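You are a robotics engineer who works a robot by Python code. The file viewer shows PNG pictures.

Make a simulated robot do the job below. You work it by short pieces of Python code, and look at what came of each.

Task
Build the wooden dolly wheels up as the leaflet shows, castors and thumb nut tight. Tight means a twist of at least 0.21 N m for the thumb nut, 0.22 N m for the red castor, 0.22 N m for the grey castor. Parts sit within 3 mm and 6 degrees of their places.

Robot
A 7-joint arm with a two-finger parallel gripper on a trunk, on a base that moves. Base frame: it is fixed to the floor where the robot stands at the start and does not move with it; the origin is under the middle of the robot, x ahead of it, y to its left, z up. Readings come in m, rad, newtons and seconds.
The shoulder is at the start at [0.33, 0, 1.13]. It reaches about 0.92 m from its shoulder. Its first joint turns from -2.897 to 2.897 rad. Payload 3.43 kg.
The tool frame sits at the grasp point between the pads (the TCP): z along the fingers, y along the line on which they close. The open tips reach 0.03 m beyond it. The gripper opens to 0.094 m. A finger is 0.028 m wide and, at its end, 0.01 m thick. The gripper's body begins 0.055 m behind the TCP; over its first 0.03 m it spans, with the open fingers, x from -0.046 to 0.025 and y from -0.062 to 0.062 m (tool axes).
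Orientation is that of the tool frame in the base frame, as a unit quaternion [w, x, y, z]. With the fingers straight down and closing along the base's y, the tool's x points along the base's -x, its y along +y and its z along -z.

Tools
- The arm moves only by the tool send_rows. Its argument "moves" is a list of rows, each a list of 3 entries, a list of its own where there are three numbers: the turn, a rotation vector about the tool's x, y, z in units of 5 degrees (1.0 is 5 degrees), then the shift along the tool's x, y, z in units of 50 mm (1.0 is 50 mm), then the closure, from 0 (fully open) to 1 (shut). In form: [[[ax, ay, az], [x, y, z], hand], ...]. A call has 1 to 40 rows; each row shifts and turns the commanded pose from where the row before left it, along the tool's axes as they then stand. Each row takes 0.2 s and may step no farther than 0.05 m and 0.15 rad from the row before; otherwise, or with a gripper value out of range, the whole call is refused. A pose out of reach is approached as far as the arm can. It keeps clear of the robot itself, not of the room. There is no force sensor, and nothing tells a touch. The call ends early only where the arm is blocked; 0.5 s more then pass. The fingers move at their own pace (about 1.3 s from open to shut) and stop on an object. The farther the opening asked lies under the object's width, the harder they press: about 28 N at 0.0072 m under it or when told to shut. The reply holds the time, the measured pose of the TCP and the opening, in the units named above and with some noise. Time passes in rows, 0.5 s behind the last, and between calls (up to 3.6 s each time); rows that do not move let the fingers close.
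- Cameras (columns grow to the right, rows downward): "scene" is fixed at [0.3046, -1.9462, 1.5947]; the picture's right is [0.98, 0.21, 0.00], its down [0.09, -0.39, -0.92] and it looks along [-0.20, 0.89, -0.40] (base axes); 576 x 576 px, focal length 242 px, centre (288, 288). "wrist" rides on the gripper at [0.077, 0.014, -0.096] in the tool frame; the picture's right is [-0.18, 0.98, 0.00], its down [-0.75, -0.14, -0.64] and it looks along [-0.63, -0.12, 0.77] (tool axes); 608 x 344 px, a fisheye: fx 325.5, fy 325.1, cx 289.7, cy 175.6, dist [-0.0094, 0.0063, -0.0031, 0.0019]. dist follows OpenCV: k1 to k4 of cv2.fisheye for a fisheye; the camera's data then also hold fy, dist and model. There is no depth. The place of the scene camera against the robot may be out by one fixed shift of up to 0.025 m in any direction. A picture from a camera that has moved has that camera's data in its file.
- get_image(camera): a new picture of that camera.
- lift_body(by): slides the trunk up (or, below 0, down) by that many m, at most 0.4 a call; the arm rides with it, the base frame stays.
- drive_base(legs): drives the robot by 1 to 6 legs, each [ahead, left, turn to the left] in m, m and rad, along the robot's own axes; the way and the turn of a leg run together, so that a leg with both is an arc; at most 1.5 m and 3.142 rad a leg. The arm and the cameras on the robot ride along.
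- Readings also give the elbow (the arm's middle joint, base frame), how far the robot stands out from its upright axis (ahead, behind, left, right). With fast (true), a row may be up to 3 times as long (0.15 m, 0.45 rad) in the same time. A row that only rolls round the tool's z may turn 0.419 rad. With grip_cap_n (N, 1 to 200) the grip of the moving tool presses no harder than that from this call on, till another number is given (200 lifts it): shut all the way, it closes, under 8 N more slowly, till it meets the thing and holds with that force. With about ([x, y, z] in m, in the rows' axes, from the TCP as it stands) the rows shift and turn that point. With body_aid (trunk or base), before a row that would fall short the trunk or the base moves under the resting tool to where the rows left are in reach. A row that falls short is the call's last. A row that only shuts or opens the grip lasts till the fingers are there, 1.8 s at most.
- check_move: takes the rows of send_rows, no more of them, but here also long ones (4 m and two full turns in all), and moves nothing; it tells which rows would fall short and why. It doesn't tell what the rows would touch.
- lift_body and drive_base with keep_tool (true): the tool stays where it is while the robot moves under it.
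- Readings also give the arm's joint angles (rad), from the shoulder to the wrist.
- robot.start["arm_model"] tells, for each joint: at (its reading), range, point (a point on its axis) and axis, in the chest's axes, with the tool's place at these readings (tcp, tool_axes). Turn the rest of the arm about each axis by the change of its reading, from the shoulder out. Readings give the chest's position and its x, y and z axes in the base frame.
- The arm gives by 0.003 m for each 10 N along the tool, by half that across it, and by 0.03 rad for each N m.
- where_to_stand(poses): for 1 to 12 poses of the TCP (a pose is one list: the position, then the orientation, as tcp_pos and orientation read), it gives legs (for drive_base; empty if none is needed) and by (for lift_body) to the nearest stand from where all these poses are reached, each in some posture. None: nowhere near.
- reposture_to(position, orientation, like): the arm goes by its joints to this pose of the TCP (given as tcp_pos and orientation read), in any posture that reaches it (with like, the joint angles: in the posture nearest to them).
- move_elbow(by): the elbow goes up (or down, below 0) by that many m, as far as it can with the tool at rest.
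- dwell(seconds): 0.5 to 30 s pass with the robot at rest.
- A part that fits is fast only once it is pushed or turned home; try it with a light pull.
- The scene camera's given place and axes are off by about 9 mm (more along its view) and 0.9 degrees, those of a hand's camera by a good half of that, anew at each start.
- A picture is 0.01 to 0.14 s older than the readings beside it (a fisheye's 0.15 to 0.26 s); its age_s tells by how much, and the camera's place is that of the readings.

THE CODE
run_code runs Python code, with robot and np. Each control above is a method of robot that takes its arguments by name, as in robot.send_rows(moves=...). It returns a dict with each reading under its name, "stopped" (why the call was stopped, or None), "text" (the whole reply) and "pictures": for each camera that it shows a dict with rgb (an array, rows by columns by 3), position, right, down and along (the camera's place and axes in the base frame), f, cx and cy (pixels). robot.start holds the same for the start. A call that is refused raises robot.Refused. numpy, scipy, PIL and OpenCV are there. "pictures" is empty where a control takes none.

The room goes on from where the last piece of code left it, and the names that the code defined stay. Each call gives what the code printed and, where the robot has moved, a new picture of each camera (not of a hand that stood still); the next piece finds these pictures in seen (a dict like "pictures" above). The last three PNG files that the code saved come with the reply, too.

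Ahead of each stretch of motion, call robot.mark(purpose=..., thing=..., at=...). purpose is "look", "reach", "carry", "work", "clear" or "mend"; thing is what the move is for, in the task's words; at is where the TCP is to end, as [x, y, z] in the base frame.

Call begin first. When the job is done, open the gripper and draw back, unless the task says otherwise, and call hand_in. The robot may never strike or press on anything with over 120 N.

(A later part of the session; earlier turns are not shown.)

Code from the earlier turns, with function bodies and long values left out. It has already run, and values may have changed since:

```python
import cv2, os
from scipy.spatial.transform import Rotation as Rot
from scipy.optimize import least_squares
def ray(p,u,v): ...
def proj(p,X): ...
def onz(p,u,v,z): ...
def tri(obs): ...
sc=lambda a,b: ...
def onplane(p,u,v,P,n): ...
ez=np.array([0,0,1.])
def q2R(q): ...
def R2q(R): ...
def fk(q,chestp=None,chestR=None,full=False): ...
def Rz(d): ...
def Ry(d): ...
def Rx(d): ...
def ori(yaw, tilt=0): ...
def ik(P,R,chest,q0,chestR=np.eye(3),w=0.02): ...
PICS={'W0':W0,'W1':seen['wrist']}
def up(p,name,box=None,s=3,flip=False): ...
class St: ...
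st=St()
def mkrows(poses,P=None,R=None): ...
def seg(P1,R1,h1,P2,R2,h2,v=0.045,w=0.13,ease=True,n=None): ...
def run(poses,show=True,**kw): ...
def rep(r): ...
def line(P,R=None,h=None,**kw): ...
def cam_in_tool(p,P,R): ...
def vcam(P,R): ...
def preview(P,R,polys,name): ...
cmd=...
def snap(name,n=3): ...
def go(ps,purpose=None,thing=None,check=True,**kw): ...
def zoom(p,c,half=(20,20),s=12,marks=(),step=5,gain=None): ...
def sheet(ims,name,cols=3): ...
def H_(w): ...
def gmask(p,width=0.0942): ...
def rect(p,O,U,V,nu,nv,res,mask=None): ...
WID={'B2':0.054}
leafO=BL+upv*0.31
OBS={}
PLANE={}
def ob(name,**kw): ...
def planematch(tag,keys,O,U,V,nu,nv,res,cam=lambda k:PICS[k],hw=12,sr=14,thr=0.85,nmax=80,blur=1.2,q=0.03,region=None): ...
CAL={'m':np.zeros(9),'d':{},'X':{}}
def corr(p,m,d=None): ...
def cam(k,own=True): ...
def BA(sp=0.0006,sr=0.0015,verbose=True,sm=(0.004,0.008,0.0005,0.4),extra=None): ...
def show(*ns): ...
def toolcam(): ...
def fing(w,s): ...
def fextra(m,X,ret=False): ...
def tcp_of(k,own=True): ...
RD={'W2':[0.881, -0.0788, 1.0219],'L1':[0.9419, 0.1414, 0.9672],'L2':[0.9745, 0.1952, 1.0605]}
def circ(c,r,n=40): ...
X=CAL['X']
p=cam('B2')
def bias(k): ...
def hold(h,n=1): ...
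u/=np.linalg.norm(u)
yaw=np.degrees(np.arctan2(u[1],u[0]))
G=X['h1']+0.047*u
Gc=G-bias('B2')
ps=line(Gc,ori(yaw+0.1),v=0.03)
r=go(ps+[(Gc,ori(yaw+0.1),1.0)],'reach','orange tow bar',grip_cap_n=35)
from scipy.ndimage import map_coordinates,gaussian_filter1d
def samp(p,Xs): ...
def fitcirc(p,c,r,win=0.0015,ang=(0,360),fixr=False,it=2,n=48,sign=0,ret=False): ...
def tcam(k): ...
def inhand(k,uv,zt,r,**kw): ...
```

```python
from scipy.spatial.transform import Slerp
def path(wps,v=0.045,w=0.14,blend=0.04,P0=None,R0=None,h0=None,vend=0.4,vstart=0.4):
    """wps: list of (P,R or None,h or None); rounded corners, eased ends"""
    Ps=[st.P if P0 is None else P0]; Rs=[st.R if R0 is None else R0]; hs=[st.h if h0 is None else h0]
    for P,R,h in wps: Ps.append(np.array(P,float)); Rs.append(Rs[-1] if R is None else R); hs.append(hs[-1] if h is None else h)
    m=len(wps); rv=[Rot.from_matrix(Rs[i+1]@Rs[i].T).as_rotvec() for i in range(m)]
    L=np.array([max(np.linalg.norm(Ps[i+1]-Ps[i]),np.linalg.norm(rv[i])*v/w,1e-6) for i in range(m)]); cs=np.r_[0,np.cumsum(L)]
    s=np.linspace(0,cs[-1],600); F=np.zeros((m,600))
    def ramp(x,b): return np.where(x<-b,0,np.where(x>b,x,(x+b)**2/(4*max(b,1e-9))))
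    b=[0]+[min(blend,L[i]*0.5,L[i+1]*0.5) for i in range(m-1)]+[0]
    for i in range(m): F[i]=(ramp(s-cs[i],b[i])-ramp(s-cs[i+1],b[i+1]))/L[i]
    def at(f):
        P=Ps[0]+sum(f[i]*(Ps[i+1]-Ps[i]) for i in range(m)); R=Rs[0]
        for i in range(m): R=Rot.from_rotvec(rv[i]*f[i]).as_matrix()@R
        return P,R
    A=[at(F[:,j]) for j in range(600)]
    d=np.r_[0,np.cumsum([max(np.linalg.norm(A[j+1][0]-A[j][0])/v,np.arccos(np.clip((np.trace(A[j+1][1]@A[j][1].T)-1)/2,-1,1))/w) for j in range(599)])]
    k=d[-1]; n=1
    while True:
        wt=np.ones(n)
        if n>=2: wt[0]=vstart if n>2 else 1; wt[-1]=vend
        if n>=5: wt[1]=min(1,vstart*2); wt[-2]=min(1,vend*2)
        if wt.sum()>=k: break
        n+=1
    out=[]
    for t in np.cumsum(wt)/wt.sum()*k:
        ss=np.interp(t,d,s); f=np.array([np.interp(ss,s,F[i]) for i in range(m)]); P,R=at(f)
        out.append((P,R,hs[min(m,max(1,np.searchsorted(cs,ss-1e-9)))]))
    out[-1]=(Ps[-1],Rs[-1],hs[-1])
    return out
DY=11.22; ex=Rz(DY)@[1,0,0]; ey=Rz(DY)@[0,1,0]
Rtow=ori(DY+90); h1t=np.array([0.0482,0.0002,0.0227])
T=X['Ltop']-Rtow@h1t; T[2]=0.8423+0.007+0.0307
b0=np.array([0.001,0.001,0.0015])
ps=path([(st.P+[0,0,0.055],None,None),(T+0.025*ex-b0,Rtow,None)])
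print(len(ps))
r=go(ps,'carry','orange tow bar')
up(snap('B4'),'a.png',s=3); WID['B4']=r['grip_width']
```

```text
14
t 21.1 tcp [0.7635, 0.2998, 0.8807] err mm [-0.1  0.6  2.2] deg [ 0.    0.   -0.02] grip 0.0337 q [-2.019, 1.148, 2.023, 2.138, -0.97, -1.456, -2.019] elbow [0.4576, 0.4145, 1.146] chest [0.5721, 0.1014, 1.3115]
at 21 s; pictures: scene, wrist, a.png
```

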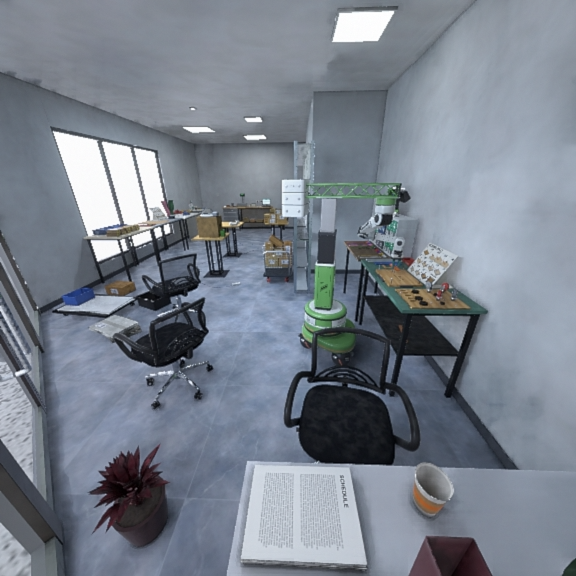

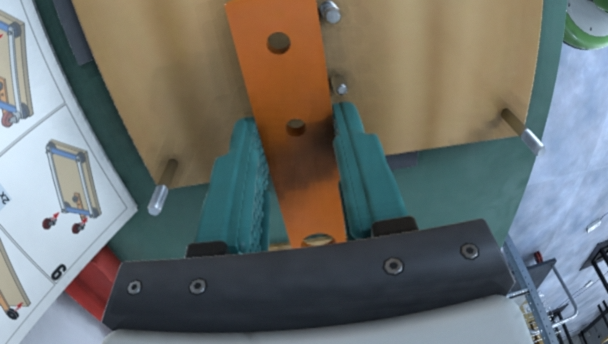

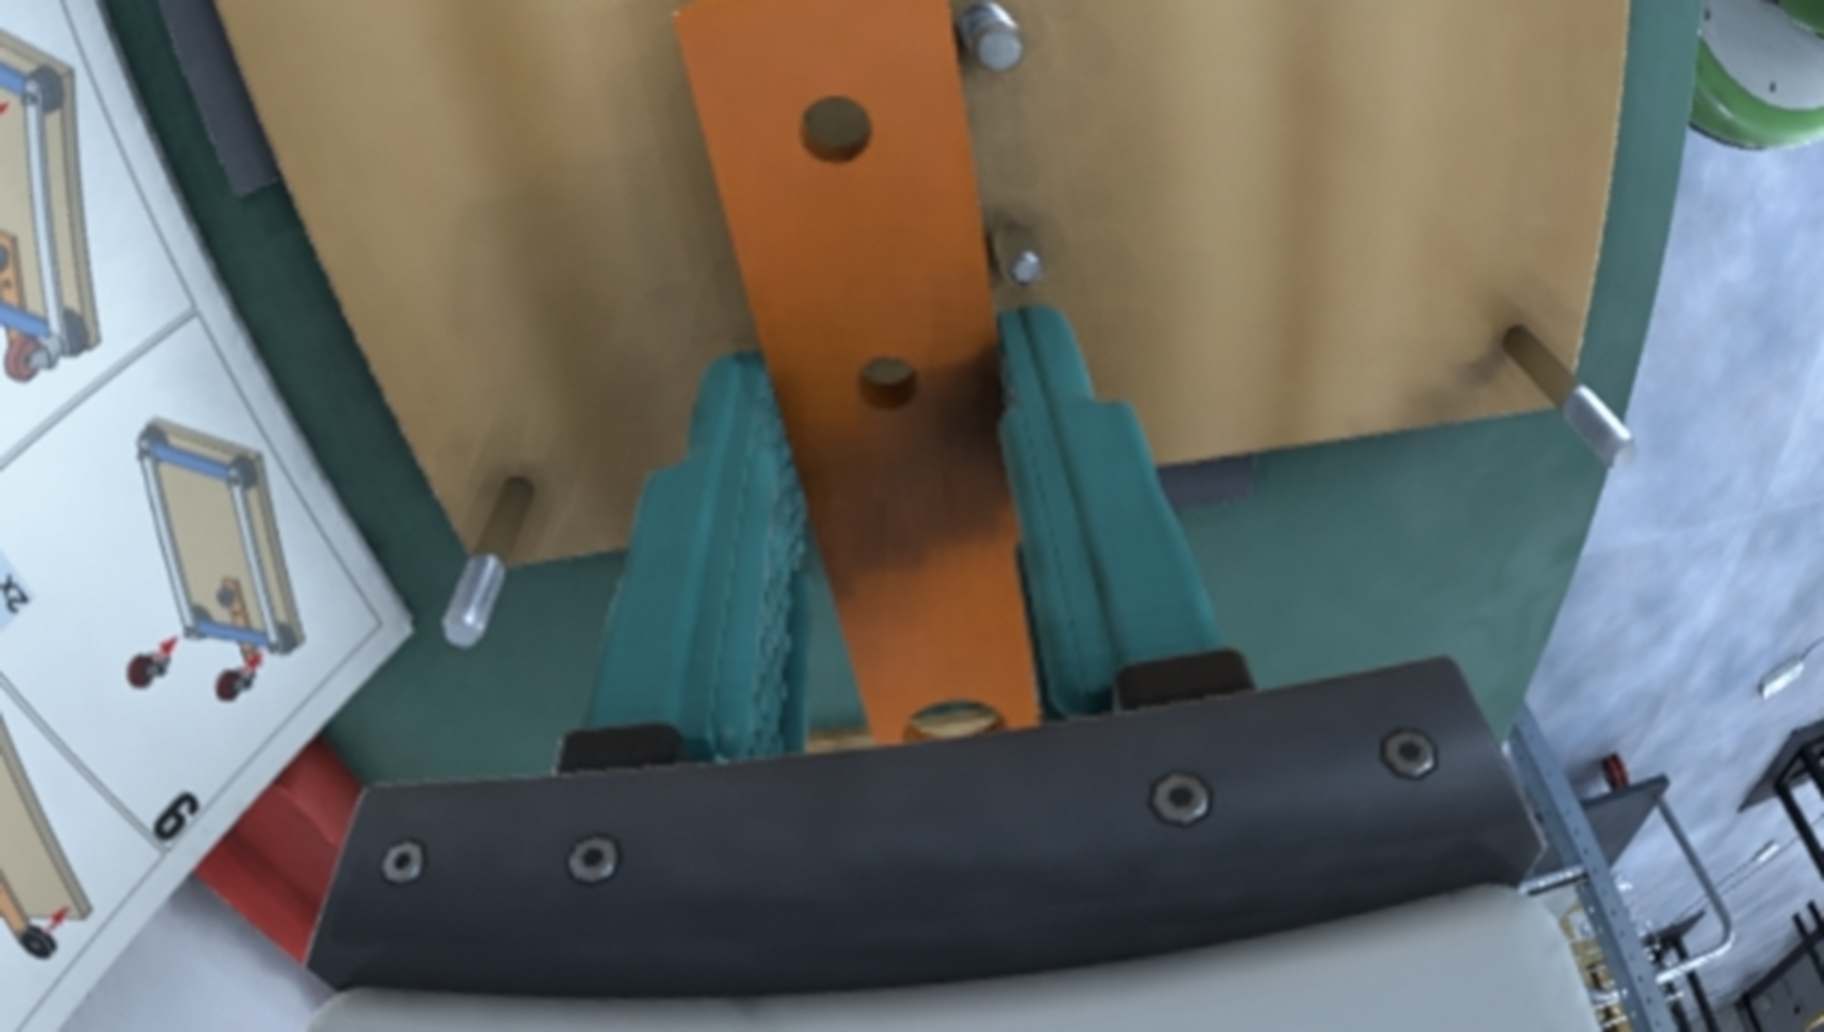

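```python
p=cam('B4'); X=CAL['X']
NL=X['FLbase']-0.22*ex
def mk(p,P,r=.004): return [proj(p,circ(P,r))]
pts=[X['Ltop'],X['Ptop'],X['FLbase'],X['FLbase']+[0,0,.041],NL,NL+[0,0,.041]]
sheet([zoom(p,np.maximum(proj(p,P)[0],[0,14]),(18,16),14,mk(p,P)) for P in pts],'a.png',3)
```

```text
at 21 s; pictures: a.png
```

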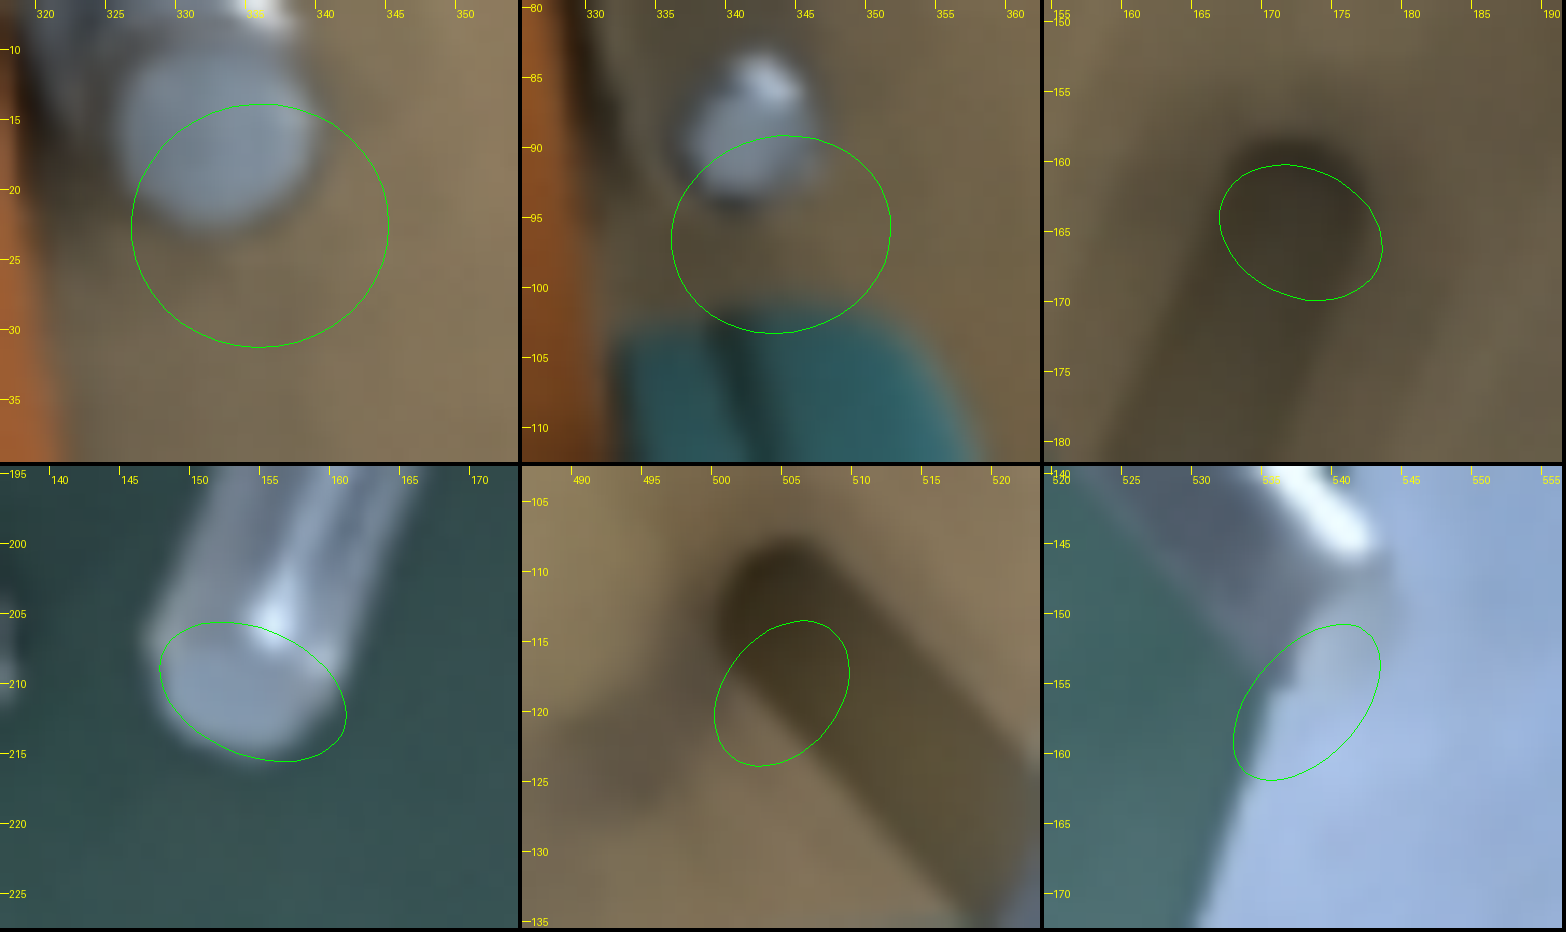

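```python
ob('Ltop',B4=(332.8,16.3)); ob('Ptop',B4=(341.0,89.8)); ob('FLbase',B4=(172.3,163.3)); ob('FLtop',B4=(153.4,211.0))
ob('NLbase',B4=(505.3,113.0),B1=(149.2,19.0)); ob('NLtop',B4=(540.3,151.5),B1=(131.8,30.0)); PLANE['NLbase']='deck'
for n in ('NLtop','FLtop','NRtop','FRtop'): PLANE[n]='tops'
LX=np.array([CAL['X'][n] for n in CAL['X'] if n.startswith('leaf')]); c0=LX.mean(0); nrm=np.linalg.svd(LX-c0)[2][2]; nrm*=-np.sign(nrm[0])
e=np.cross(nrm,ez); e*=np.sign(e[1])/np.linalg.norm(e); upv=np.cross(e,nrm); upv*=np.sign(upv[2]); leafO=leafO-((leafO-c0)@nrm)*nrm
print(nrm,e,upv)
for n in [n for n in OBS if n.startswith('leaf')]: del OBS[n]; CAL['X'].pop(n,None)
print(planematch('leaf',['B4','B3','B2','B1','L2','W2','L1','W1'],leafO,-e,-upv,440,305,0.001,cam=cam,hw=14,nmax=14,thr=0.88))
def sextra(m,X):
    out=[fextra(m,X)]
    for s_ in ('NL','FL','NR','FR','P'): out.append((X[s_+'top']-X[s_+'base'])[:2]/0.0002)
    A,B,C,D=[(X[s_+'top']+X[s_+'base'])[:2]/2 for s_ in ('NR','FR','FL','NL')]
    out.append((A+C-B-D)/0.0002); uu=(B-A+C-D); uu/=np.linalg.norm(uu)
    out.append([uu@(D-A+C-B)/2/0.0002]+[uu@(X[n][:2]-(A+B+C+D)/4)/0.0002 for n in ('Ltop','Ptop')])
    return np.concatenate(out)
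BA(extra=sextra,sp=0.0008); show(); print(fextra(CAL['m'],None,True))
X=CAL['X']; print(np.linalg.norm(X['NRtop']-X['FRtop']),np.linalg.norm(X['NRtop']-X['NLtop']),np.linalg.norm((X['Ltop']-X['Ptop'])[:2]))
```

```text
[-0.8515 -0.1674  0.497 ] [-0.1929  0.9812  0.    ] [0.4876 0.0959 0.8678]
71
mount mm [ 6.45 -3.74 -6.18] +- [0.49 0.22 0.77] deg [-0.46   0.094 -0.517] +- [0.072 0.114 0.074] [0.     0.0022 0.1821] cost 60.0
B1 34 med 0.09 max 1.46 [ 1.61 -0.63  1.18] [ 0.   -0.06  0.1 ]
B2 32 med 0.07 max 0.66 [-0.23  1.5  -0.77] [0.04 0.05 0.07]
B3 10 med 0.06 max 0.08 [-0.77 -0.63 -0.28] [ 0.    0.01 -0.07]
B4 13 med 0.12 max 2.81 [0.09 0.53 0.5 ] [ 0.02  0.03 -0.21]
L1 51 med 0.03 max 0.13 [-0.29 -0.49 -0.07] [-0.03  0.02  0.04]
L2 14 med 0.03 max 0.1 [-0.88  0.71 -0.21] [0.   0.02 0.05]
W0 3 med 0.38 max 0.47 [0.54 2.54 0.16] [-0.1   0.07 -0.09]
W1 34 med 0.07 max 0.27 [ 0.57 -0.14 -0.36] [-0.06 -0.01  0.03]
W2 49 med 0.06 max 0.44 [-0.16 -1.15 -0.01] [-0.02 -0.01  0.01]
Ltop [0.7503 0.2464 0.8402] [0.5 0.5 0.9]
Ptop [0.7424 0.2858 0.8329] [0.5 0.5 0.9]
Pbase [0.7424 0.2859 0.8214] [0.6 0.5 0.9]
h1 [0.6935 0.4494 0.818 ] [0.8 0.5 2.3]
h2 [0.7331 0.4578 0.8179] [1.2 0.5 2.3]
eye [0.8171 0.4757 0.8179] [1.9 0.6 2.4]
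FRtop [0.9058 0.0285 0.8639] [0.7 0.5 0.9]
FRbase [0.9058 0.0285 0.8218] [0.7 0.5 0.9]
NRtop [ 0.6891 -0.0144  0.8636] [0.7 0.5 0.9]
NRbase [ 0.6892 -0.0143  0.8218] [0.7 0.5 0.9]
w2 [ 0.9027 -0.2388  0.808 ] [1.2 0.8 1.7]
w3 [ 0.9094 -0.2904  0.808 ] [1.3 0.9 1.8]
w4 [ 1.0159 -0.2234  0.808 ] [1.7 0.8 1.8]
d4 [ 0.9886 -0.164   0.8205] [1.8 0.7 2.2]
nut [ 0.972  -0.3087  0.8259] [1.8 1.2 2. ]
FLbase [0.8437 0.3423 0.8217] [0.6 0.5 0.9]
FLtop [0.8437 0.3424 0.8643] [0.6 0.5 0.8]
NLbase [0.6271 0.2994 0.8216] [0.6 0.5 0.9]
NLtop [0.6271 0.2995 0.8636] [0.6 0.5 0.9]
(array([ 0.0139,  0.0008,  0.0297, -0.0001]), array([ 0.3971, -0.6623,  0.6234,  0.9955,  0.9401, -0.6879,  0.4716, -1.2692, -0.6135, -0.8153, -1.5397,  2.1609,  0.2495,  1.5397, -0.4266,
       -0.2224]))
0.2208531240437987 0.3199012513762878 0.04020451341860687
at 21 s; pictures: none, as the robot has not moved
```

```python
def resid(thr=0.5):
    for n in CAL['X']:
        for k,uv in OBS[n].items():
            d=proj(cam(k),CAL['X'][n])[0]-uv
            if np.linalg.norm(d)>thr: print(n,k,d.round(2))
resid()
def studov(k,top,zb=0.8217,half=(26,26),s=9):
    p=cam(k); b=np.r_[top[:2],zb]; t1=top-[0,0,.001]
    return zoom(p,proj(p,(top+b)/2)[0],half,s,[proj(p,circ(top,.003)),proj(p,circ(t1,.004)),proj(p,circ(b,.004))])
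sheet([studov('B4',X['NLtop']),studov('B1',X['NLtop']),studov('B4',X['FLtop'],half=(26,30)),studov('B4',X['Ltop']),studov('B2',X['Ltop']),studov('B1',X['Ltop'])],'a.png',3)
```

```text
FRtop B1 [0.31 0.51]
FRbase B1 [ 1.46 -0.42]
NLbase B4 [-1.14  2.81]
NLtop B4 [-2.01  2.36]
leaf31 B2 [-0.66 -0.03]
at 21 s; pictures: a.png
```

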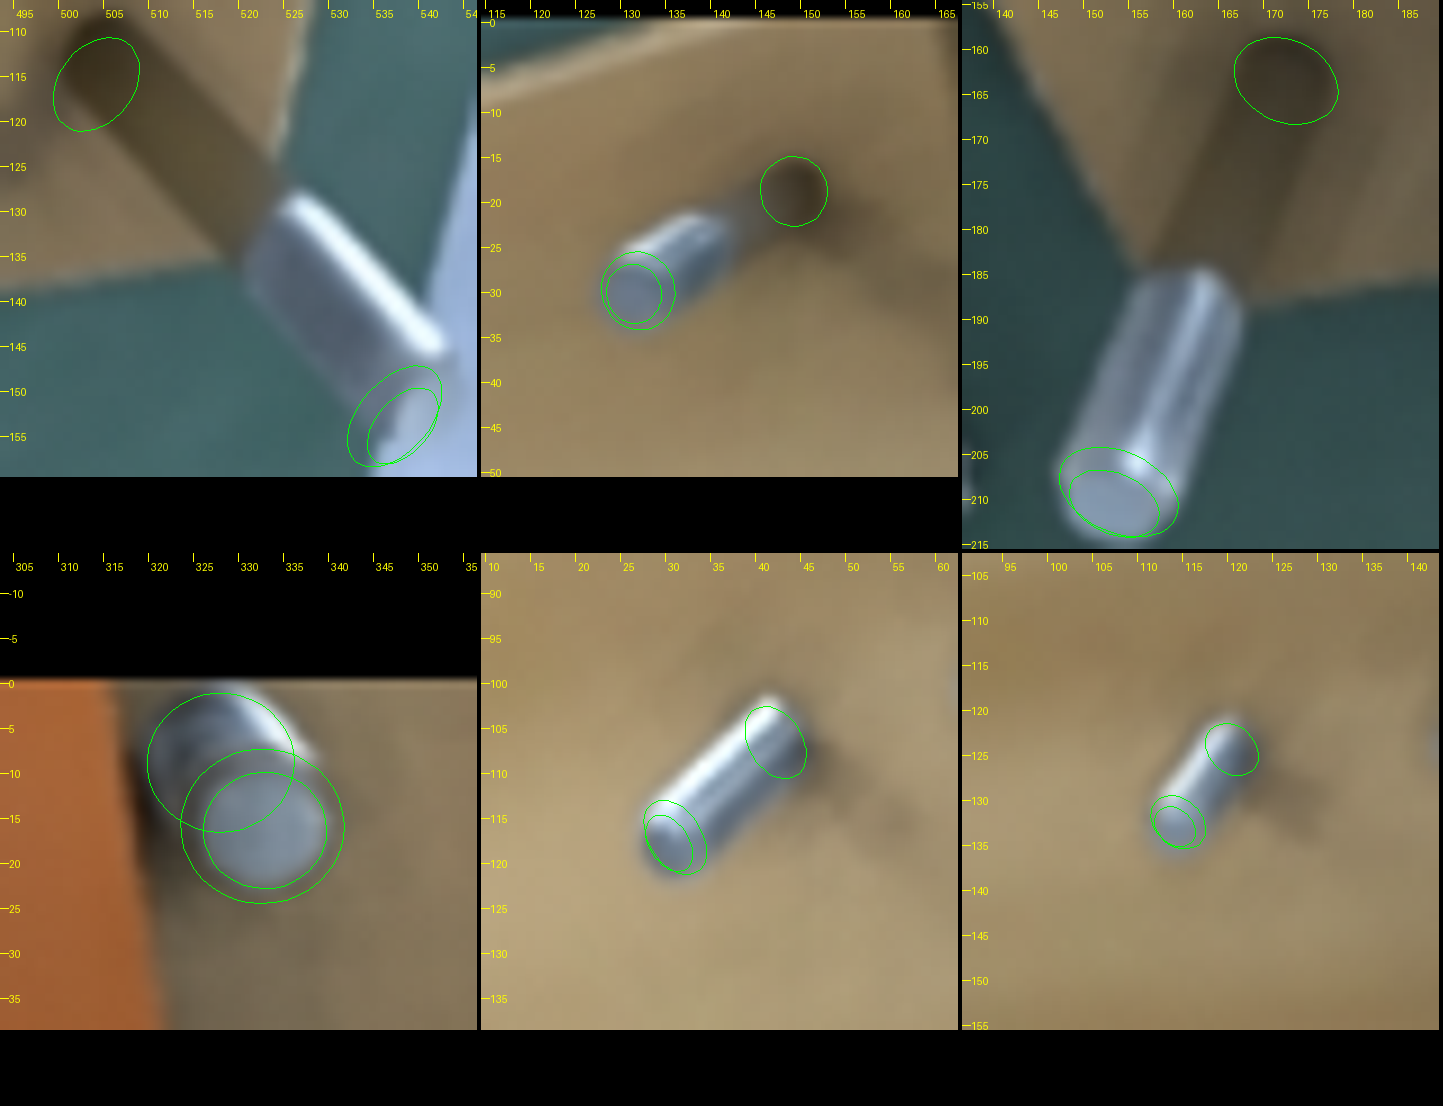

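```python
CAL['d']['B4'][5]+=np.radians(0.0)
import inspect
def BA(sp=0.0008,sr=0.003,verbose=True,sm=(0.004,0.008,0.0005,0.4),extra=None,c2=25,nfev=15):
    names=[n for n in OBS if len(OBS[n])>1]; keys=sorted({k for n in names for k in OBS[n]})
    X0=np.array([CAL['X'][n] if n in CAL['X'] else tri([(cam(k),*uv) for k,uv in OBS[n].items()])[0] for n in names])
    idx={k:[i for i,n in enumerate(names) if k in OBS[n]] for k in keys}
    uv={k:np.array([OBS[names[i]][k] for i in idx[k]]) for k in keys}
    grp={}
    for i,n in enumerate(names):
        if n in PLANE: grp.setdefault(PLANE[n].rstrip('_'),[]).append(i)
    nk=len(keys); o=9+6*nk
    x0=np.r_[CAL['m'],np.concatenate([CAL['d'].get(k,np.zeros(6)) for k in keys]),X0.ravel()]
    smv=np.r_[[sm[0]]*3,[sm[1]]*3,sm[2],sm[3],sm[3]]
    cache={}
    def f(x,parts=False):
        X=x[o:].reshape(-1,3); out=[]
        for j,k in enumerate(keys):
            key=(k,x[:9].tobytes(),x[9+6*j:15+6*j].tobytes())
            if key not in cache: cache[key]=corr(PICS[k],x[:9],x[9+6*j:15+6*j])
            rr=((proj(cache[key],X[idx[k]])-uv[k])/0.35)
            if parts: out.append(rr*0.35); continue
            nn=np.linalg.norm(rr,axis=1,keepdims=True)+1e-9; out.append((rr*np.sqrt(c2*np.log1p(nn**2/c2))/nn).ravel())
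        if parts: return out
        out.append(x[:9]/smv)
        for j,k in enumerate(keys):
            s=3 if k=='W0' else 1
            out.append(x[9+6*j:15+6*j]/np.r_[[sp*s]*3,[sr*s]*3])
        for g,ii in grp.items():
            Y=X[ii]-X[ii].mean(0)
            if g.startswith('leaf'):
                c=np.linalg.lstsq(np.c_[Y@e,Y@upv],Y@nrm,rcond=None)[0]; out.append((Y@nrm-np.c_[Y@e,Y@upv]@c)/0.0003)
            else: out.append(Y[:,2]/0.0004)
        key=('f',x[:9].tobytes())
        if key not in cache: cache[key]=fextra(x[:9],None)
        out.append(cache[key])
        if extra: out.append(extra(dict(zip(names,X))))
        return np.concatenate(out)
    s=least_squares(f,x0,x_scale=np.r_[smv,[0.001]*(len(x0)-9)],max_nfev=nfev,method='trf',ftol=1e-4)
    x=s.x; CAL['m']=x[:9]; CAL['d'].update({k:x[9+6*j:15+6*j] for j,k in enumerate(keys)}); CAL['X']=dict(zip(names,x[o:].reshape(-1,3)))
    cov=np.linalg.inv(s.jac.T@s.jac); sd=np.sqrt(np.diag(cov)); CAL['sd']=dict(zip(names,sd[o:].reshape(-1,3)))
    if verbose:
        print('mount mm',(x[:3]*1e3).round(2),'+-',(sd[:3]*1e3).round(2),'deg',np.degrees(x[3:6]).round(3),'+-',np.degrees(sd[3:6]).round(3),x[6:9],'cost',round(s.cost,1))
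        for k,rr in zip(keys,f(x,True)): print(k,len(rr),'med',np.median(np.linalg.norm(rr,axis=1)).round(2),'max',np.abs(rr).max().round(2),(CAL['d'][k][:3]*1e3).round(2),np.degrees(CAL['d'][k][3:]).round(2))
def vert(X): return np.concatenate([(X[s_+'top']-X[s_+'base'])[:2]/0.0002 for s_ in ('NL','FL','NR','FR','P')])
BA(extra=vert); resid(); X=CAL['X']
TB=np.stack([ex,ey,ez]); O_=X['NRtop']
for n in ('NRtop','FRtop','FLtop','NLtop','Ltop','Ptop','NRbase','h1'): print(n,X[n],(TB@(X[n]-O_)*1e3).round(1))
```

```text
mount mm [ 6.04 -3.84 -5.84] +- [0.52 0.28 0.8 ] deg [-0.488  0.157 -0.517] +- [0.09  0.131 0.089] [-0.      0.0224  0.1155] cost 49.2
B1 34 med 0.1 max 0.83 [ 1.48 -1.22  1.39] [ 0.05 -0.09  0.2 ]
B2 32 med 0.08 max 0.63 [-0.37  1.26 -0.45] [0.05 0.1  0.14]
B3 10 med 0.05 max 0.11 [-0.41 -0.45 -0.23] [-0.01  0.03 -0.11]
B4 13 med 0.11 max 0.3 [-0.07  1.19  0.33] [ 0.09 -0.   -0.52]
L1 51 med 0.04 max 0.19 [-0.2  -0.38 -0.36] [-0.03  0.04  0.1 ]
L2 14 med 0.03 max 0.07 [-0.68  0.71 -0.65] [-0.    0.09  0.14]
W0 3 med 0.2 max 0.2 [0.37 1.88 0.64] [-0.01  0.12 -0.08]
W1 34 med 0.07 max 0.23 [ 0.38 -0.15 -0.12] [-0.1  -0.05  0.05]
W2 49 med 0.06 max 0.28 [-0.17 -1.16  0.02] [-0.04 -0.04  0.03]
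Ptop B1 [-0.01  0.54]
FRbase B1 [ 0.83 -0.34]
NLtop B1 [-0.54  0.08]
leaf31 B2 [-0.63 -0.02]
NRtop [ 0.689  -0.0147  0.8637] [0. 0. 0.]
FRtop [0.9057 0.0283 0.8639] [221.   -0.    0.1]
FLtop [0.8435 0.3425 0.8643] [221.1 320.3   0.6]
NLtop [0.6272 0.299  0.8638] [  0.4 319.7   0. ]
Ltop [0.7501 0.2471 0.841 ] [110.9 244.9 -22.8]
Ptop [0.7423 0.2862 0.8336] [110.9 284.8 -30.1]
NRbase [ 0.689  -0.0147  0.822 ] [  0.    0.  -41.8]
h1 [0.6935 0.4492 0.8178] [ 94.7 454.1 -46. ]
at 21 s; pictures: none, as the robot has not moved
```

```python
def intool(k,Xw):
    P,R=tcp_of(k); return (np.array(Xw)-P)@R
a1=inhand('B4',(278.5,43),.0227,.0046); a2=inhand('B4',(295.6,127.3),.0227,.0046); print(a1,a2,np.linalg.norm(a1[0]-a2[0]))
print(intool('B4',X['Ltop']),intool('B4',X['Ptop']),intool('B4',X['Pbase']))
P,R=tcp_of('B4'); print('bias',bias('B4'),Rot.from_matrix(R@st.R.T).as_rotvec(degrees=True))
def align(k,holes_t,targets_w):
    """commanded pose that brings tool-frame points over world targets (xy and yaw), using the pose error seen in picture k"""
    P,R=tcp_of(k); Pc,Rc=PICS[k]['cmd']; Hh=np.atleast_2d(holes_t); Tt=np.atleast_2d(targets_w); dy=0
    if len(Hh)>1:
        a=R@(Hh[1]-Hh[0]); b=Tt[1]-Tt[0]; dy=np.degrees(np.arctan2(a[0]*b[1]-a[1]*b[0],a[:2]@b[:2]))
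    R2=Rz(dy)@R; P2=Tt.mean(0)-R2@Hh.mean(0)
    return P2-(P-Pc),Rz(dy)@Rc,dy
Pn,Rn,dy=align('B4',[a1[0],a2[0]],[X['Ltop'],np.r_[X['Ptop'][:2],X['Ltop'][2]]]); print(Pn,dy,st.P)
```

```text
(array([0.048 , 0.0003, 0.0227]), np.float64(0.004660866117972441), 0.04034396117840497) (array([0.0083, 0.0004, 0.0227]), np.float64(0.004571281833826385), 0.06377643827351982) 0.03968293257964538
[0.0516 0.0244 0.0395] [0.0118 0.0248 0.047 ] [0.0118 0.0247 0.0589]
bias [0.0008 0.003  0.0021] [ 0.2371  0.0177 -0.4591]
[0.7403 0.2912 0.8616] 0.35697373602125543 [0.7636 0.2992 0.8785]
at 21 s; pictures: none, as the robot has not moved
```

```python
Pt=Pn.copy(); Pt[2]=0.8725
r=go(line(Pt,Rn,v=0.015),'carry','orange tow bar')
snap('B5'); WID['B5']=0.034
p=tcam('B5')
exp=a1[0]+[0,0,0.011]
sheet([zoom(p,(278,42),(22,22),14,[proj(p,circ(a1[0],.00465)),proj(p,circ(exp,.003))],gain=.8),zoom(p,(295,125),(22,22),14,[proj(p,circ(a2[0],.00465)),proj(p,circ(a2[0]+[0,0,.0185],.002))],gain=.8)],'a.png')
```

```text
t 22.2 tcp [0.7404, 0.2934, 0.8734] err mm [0.1 2.2 0.9] deg [ 0.    0.   -0.13] grip 0.0337 q [-2.079, 1.168, 2.082, 2.187, -0.944, -1.429, -2.032] elbow [0.4398, 0.4092, 1.1492] chest [0.5716, 0.1006, 1.3104]
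at 22 s; pictures: scene, wrist, a.png
```

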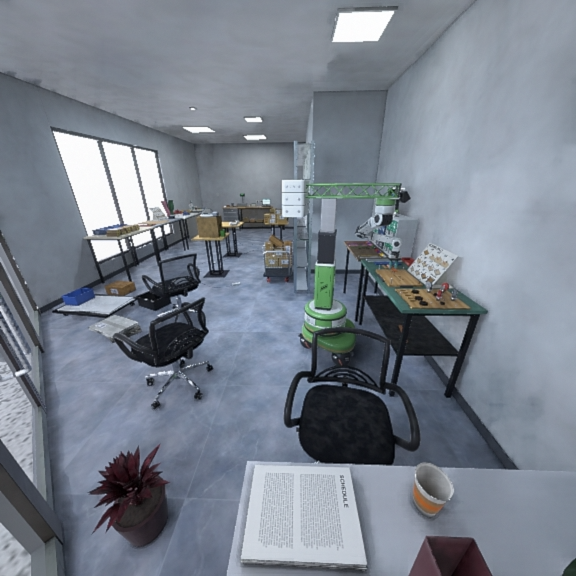

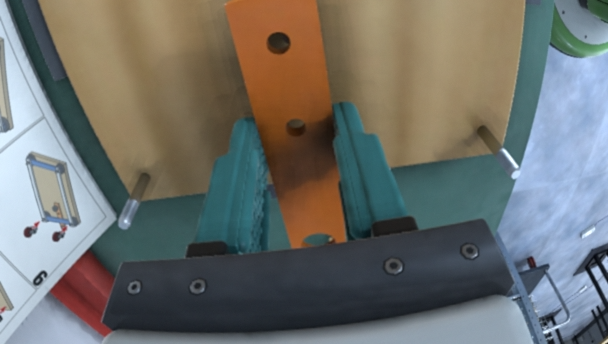

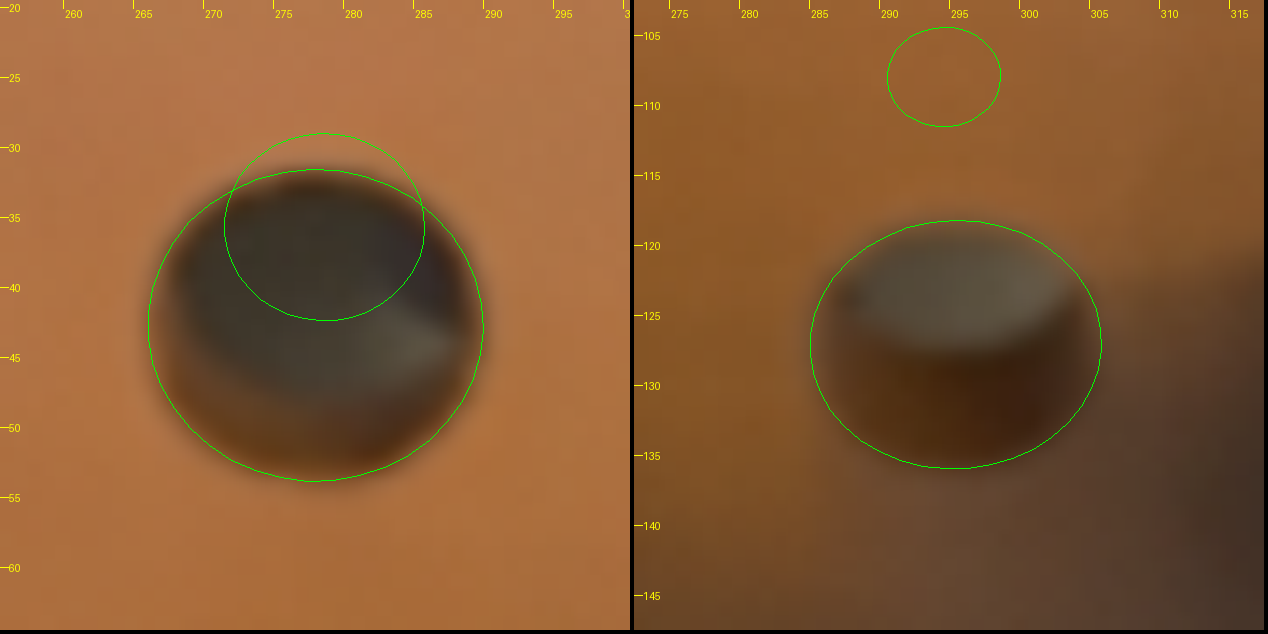

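```python
def subpix(M):
    _,mx,_,(i,j)=cv2.minMaxLoc(M)
    if i in(0,M.shape[1]-1) or j in(0,M.shape[0]-1): return None
    A=M[j-1:j+2,i-1:i+2].astype(float); g=[(A[1,2]-A[1,0])/2,(A[2,1]-A[0,1])/2]; c=(A[2,2]+A[0,0]-A[0,2]-A[2,0])/4
    Hs=np.array([[A[1,2]-2*A[1,1]+A[1,0],c],[c,A[2,1]-2*A[1,1]+A[0,1]]]); ev=np.linalg.eigvalsh(Hs)
    if ev[1]>-1e-5: return None
    return np.array([i,j])-np.linalg.solve(Hs,g),mx,ev[0]/ev[1]
def trackpt(Xw,kr,k,U=None,V=None,res=0.0004,hw=14,sr=12,uvref=None):
    U=ex if U is None else U; V=ey if V is None else V; pr,p=cam(kr),cam(k)
    Xr=Xw if uvref is None else onplane(pr,*uvref,Xw,np.cross(U,V))
    T,ok=rect(pr,Xr-hw*res*(U+V),U,V,2*hw+1,2*hw+1,res,gmask(pr,WID.get(kr,.0942)))
    n=hw+sr; S,ok2=rect(p,Xw-n*res*(U+V),U,V,2*n+1,2*n+1,res,gmask(p,WID.get(k,.0942)))
    if ok.min()==0 or ok2[sr-3:-sr+3,sr-3:-sr+3].min()==0: return None
    o=subpix(cv2.matchTemplate(S.astype(np.float32),T.astype(np.float32),cv2.TM_CCOEFF_NORMED))
    if o is None: return None
    d,mx,cond=o; return proj(p,Xw+res*((d[0]-sr)*U+(d[1]-sr)*V))[0],mx,cond
def autotrack(k,names=None,thr=0.85,refs=None):
    got=[]
    for n,Xw in CAL['X'].items():
        if names is not None and not any(n.startswith(s) for s in names): continue
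        p=cam(k); uv=proj(p,Xw)[0]
        if not(5<uv[0]<603 and 5<uv[1]<340) or (Xw-p['position'])@p['along']<0: continue
        v=lambda q:(Xw-q['position'])/np.linalg.norm(Xw-q['position'])
        cand=[kr for kr in OBS[n] if kr!=k and (refs is None or kr in refs)]
        if not cand: continue
        kr=max(cand,key=lambda kr:v(cam(kr))@v(p))
        if n.startswith('leaf'): o=trackpt(Xw,kr,k,e,upv,0.001,14,8,OBS[n][kr])
        elif v(cam(kr))@v(p)>np.cos(np.radians(14)): o=trackpt(Xw,kr,k,uvref=OBS[n][kr])
        else: o=None
        if o and o[1]>thr and o[2]<12: OBS[n][k]=o[0]; got.append(n)
    return got
def locate(k,sp=0.001,sr=0.004):
    ns=[n for n in CAL['X'] if k in OBS[n]]; Xs=np.array([CAL['X'][n] for n in ns]); uv=np.array([OBS[n][k] for n in ns]); s6=np.r_[[sp]*3,[sr]*3]
    f=lambda d:np.r_[((proj(corr(PICS[k],CAL['m'],d),Xs)-uv)/0.35).ravel(),d/s6]
    s=least_squares(f,np.zeros(6),x_scale=s6,loss='soft_l1',f_scale=2); CAL['d'][k]=s.x
    rr=np.linalg.norm(s.fun[:-6].reshape(-1,2),axis=1)*.35
    print(k,len(ns),'med',np.median(rr).round(2),'bad',[(n,x.round(1)) for n,x in zip(ns,rr) if x>0.8],'d',(s.x[:3]*1e3).round(2),np.degrees(s.x[3:]).round(2),'bias',(bias(k)*1e3).round(2),Rot.from_matrix(tcp_of(k)[1]@PICS[k]['cmd'][1].T).as_rotvec(degrees=True).round(2))
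print(autotrack('B5',['leaf','NL','FL'])); locate('B5')
print(intool('B5',X['Ltop']),intool('B5',X['Ptop']),a1[0],a2[0])
p=cam('B5'); q_=dict(p,rgb=np.clip((p['rgb'].astype(float)-20)*5,0,255).astype(np.uint8))
sheet([zoom(q_,(278,42),(22,22),14,[proj(p,circ(X['Ltop'],.003)),proj(p,circ(X['Ltop']-[0,0,.001],.004))]),zoom(q_,(278,42),(22,22),14)],'a.png')
```

```text
['leaf1', 'leaf2', 'leaf4', 'leaf6']
B5 4 med 0.21 bad [] d [2.3  0.48 1.39] [ 0.06 -0.24 -0.04] bias [2.03 0.65 3.66] [ 0.04 -0.23  0.01]
[0.0454 0.0015 0.0352] [0.0056 0.0013 0.0426] [0.048  0.0003 0.0227] [0.0083 0.0004 0.0227]
at 22 s; pictures: a.png
```

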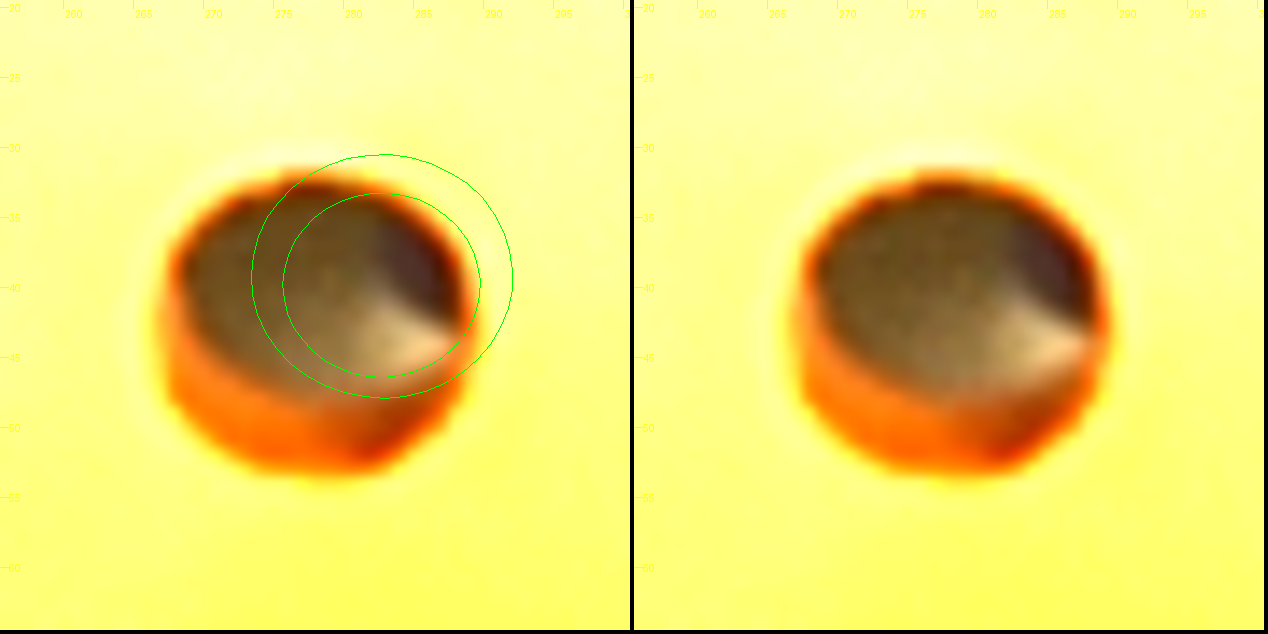

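```python
p2=snap('B5b'); WID['B5b']=0.034
print(p2['position'],PICS['B5']['position'],p2['age_s'],PICS['B5']['age_s'])
ims=[]
for k in ('B5','B5b'):
    p=cam(k,False); q_=dict(p,rgb=np.clip((p['rgb'].astype(float)-20)*4,0,255).astype(np.uint8))
    ims+=[zoom(q_,(278,42),(26,26),9),studov(k,X['NLtop'],half=(26,30)),studov(k,X['FLtop'],half=(26,34))]
sheet(ims,'a.png',3)
```

```text
[0.7418 0.2132 0.9708] [0.7418 0.2132 0.9708] 0.219 0.219
at 22 s; pictures: a.png
```

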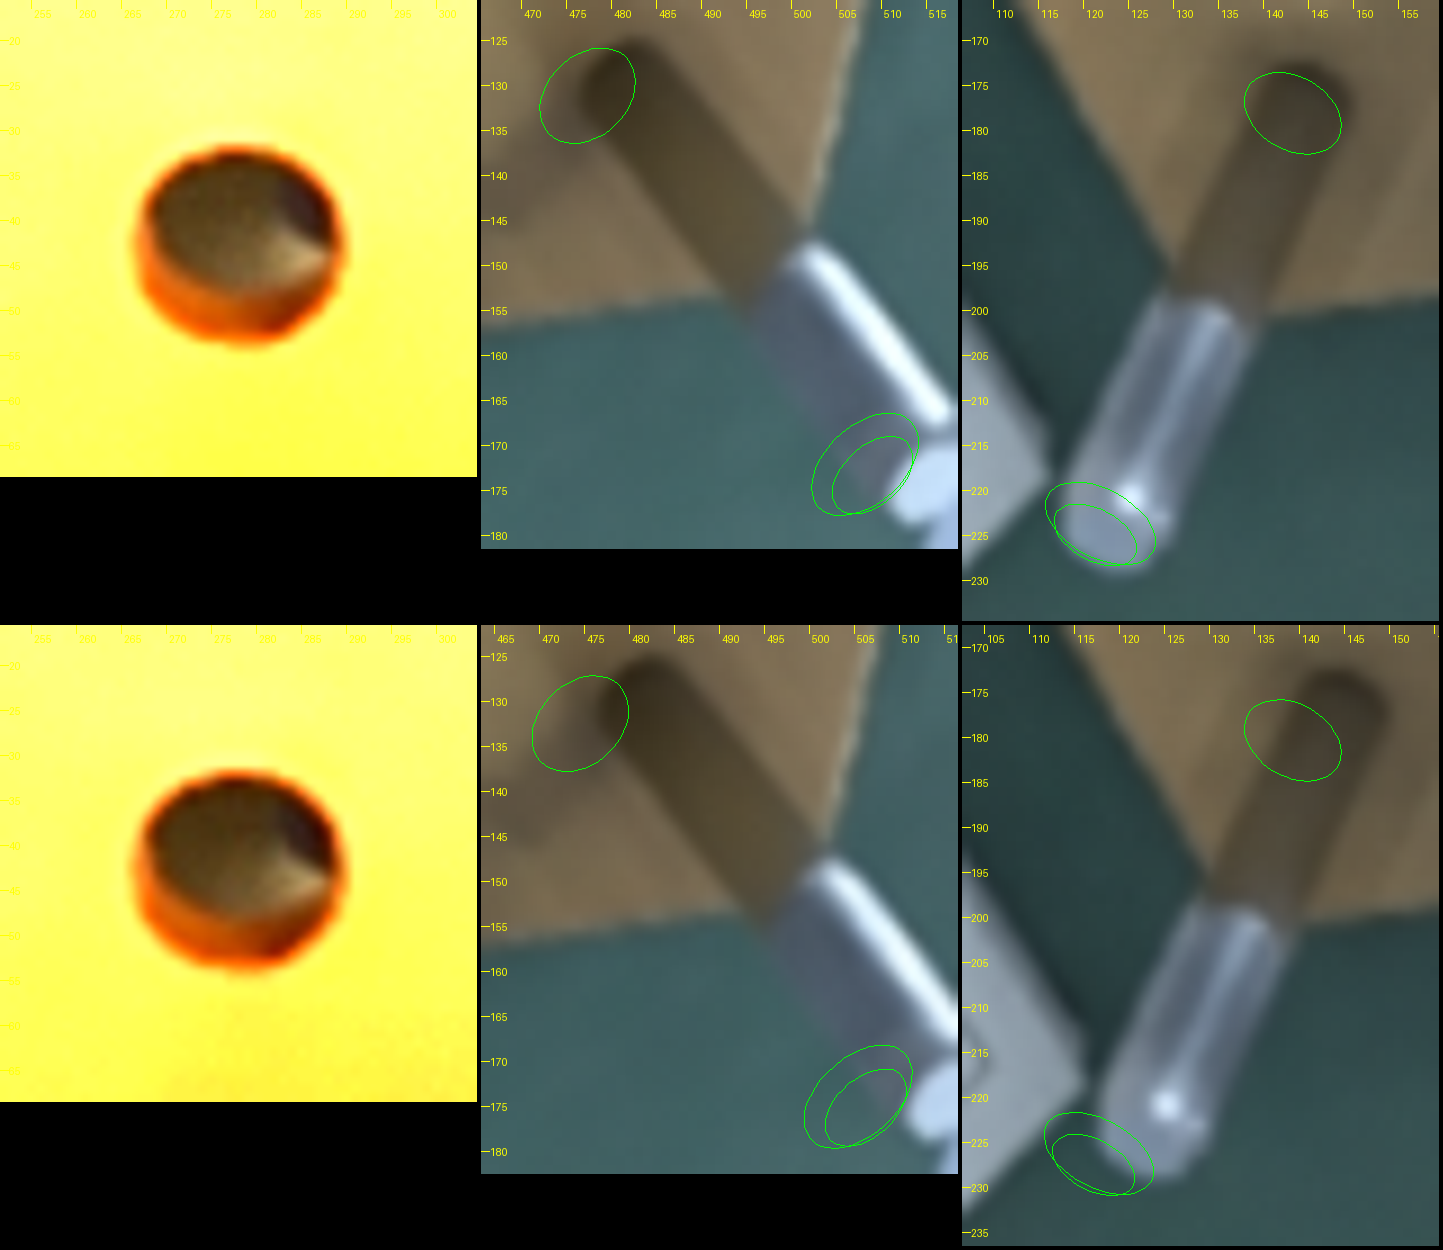

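```python
r=robot.dwell(seconds=0.5); st.last=r; rep(r)
p2=snap('B6'); WID['B6']=0.034
ims=[]
for k in ('B6',):
    p=cam(k,False); q_=dict(p,rgb=np.clip((p['rgb'].astype(float)-20)*4,0,255).astype(np.uint8))
    ims+=[zoom(q_,(278,42),(22,22),13,[proj(p,circ(X['Ltop'],.003))]),studov(k,X['NLtop'],half=(26,32),s=13),studov(k,X['FLtop'],half=(24,34),s=13)]
sheet([ims[0],ims[1]],'a.png',2); sheet([ims[2]],'b.png')
```

```text
t 22.7 tcp [0.7406, 0.2936, 0.873] err mm [0.3 2.4 0.5] deg [ 0.    0.   -0.13] grip 0.0337 q [-2.079, 1.168, 2.082, 2.185, -0.944, -1.429, -2.032] elbow [0.4398, 0.4092, 1.1492] chest [0.5717, 0.1007, 1.3104]
at 23 s; pictures: scene, wrist, a.png, b.png
```

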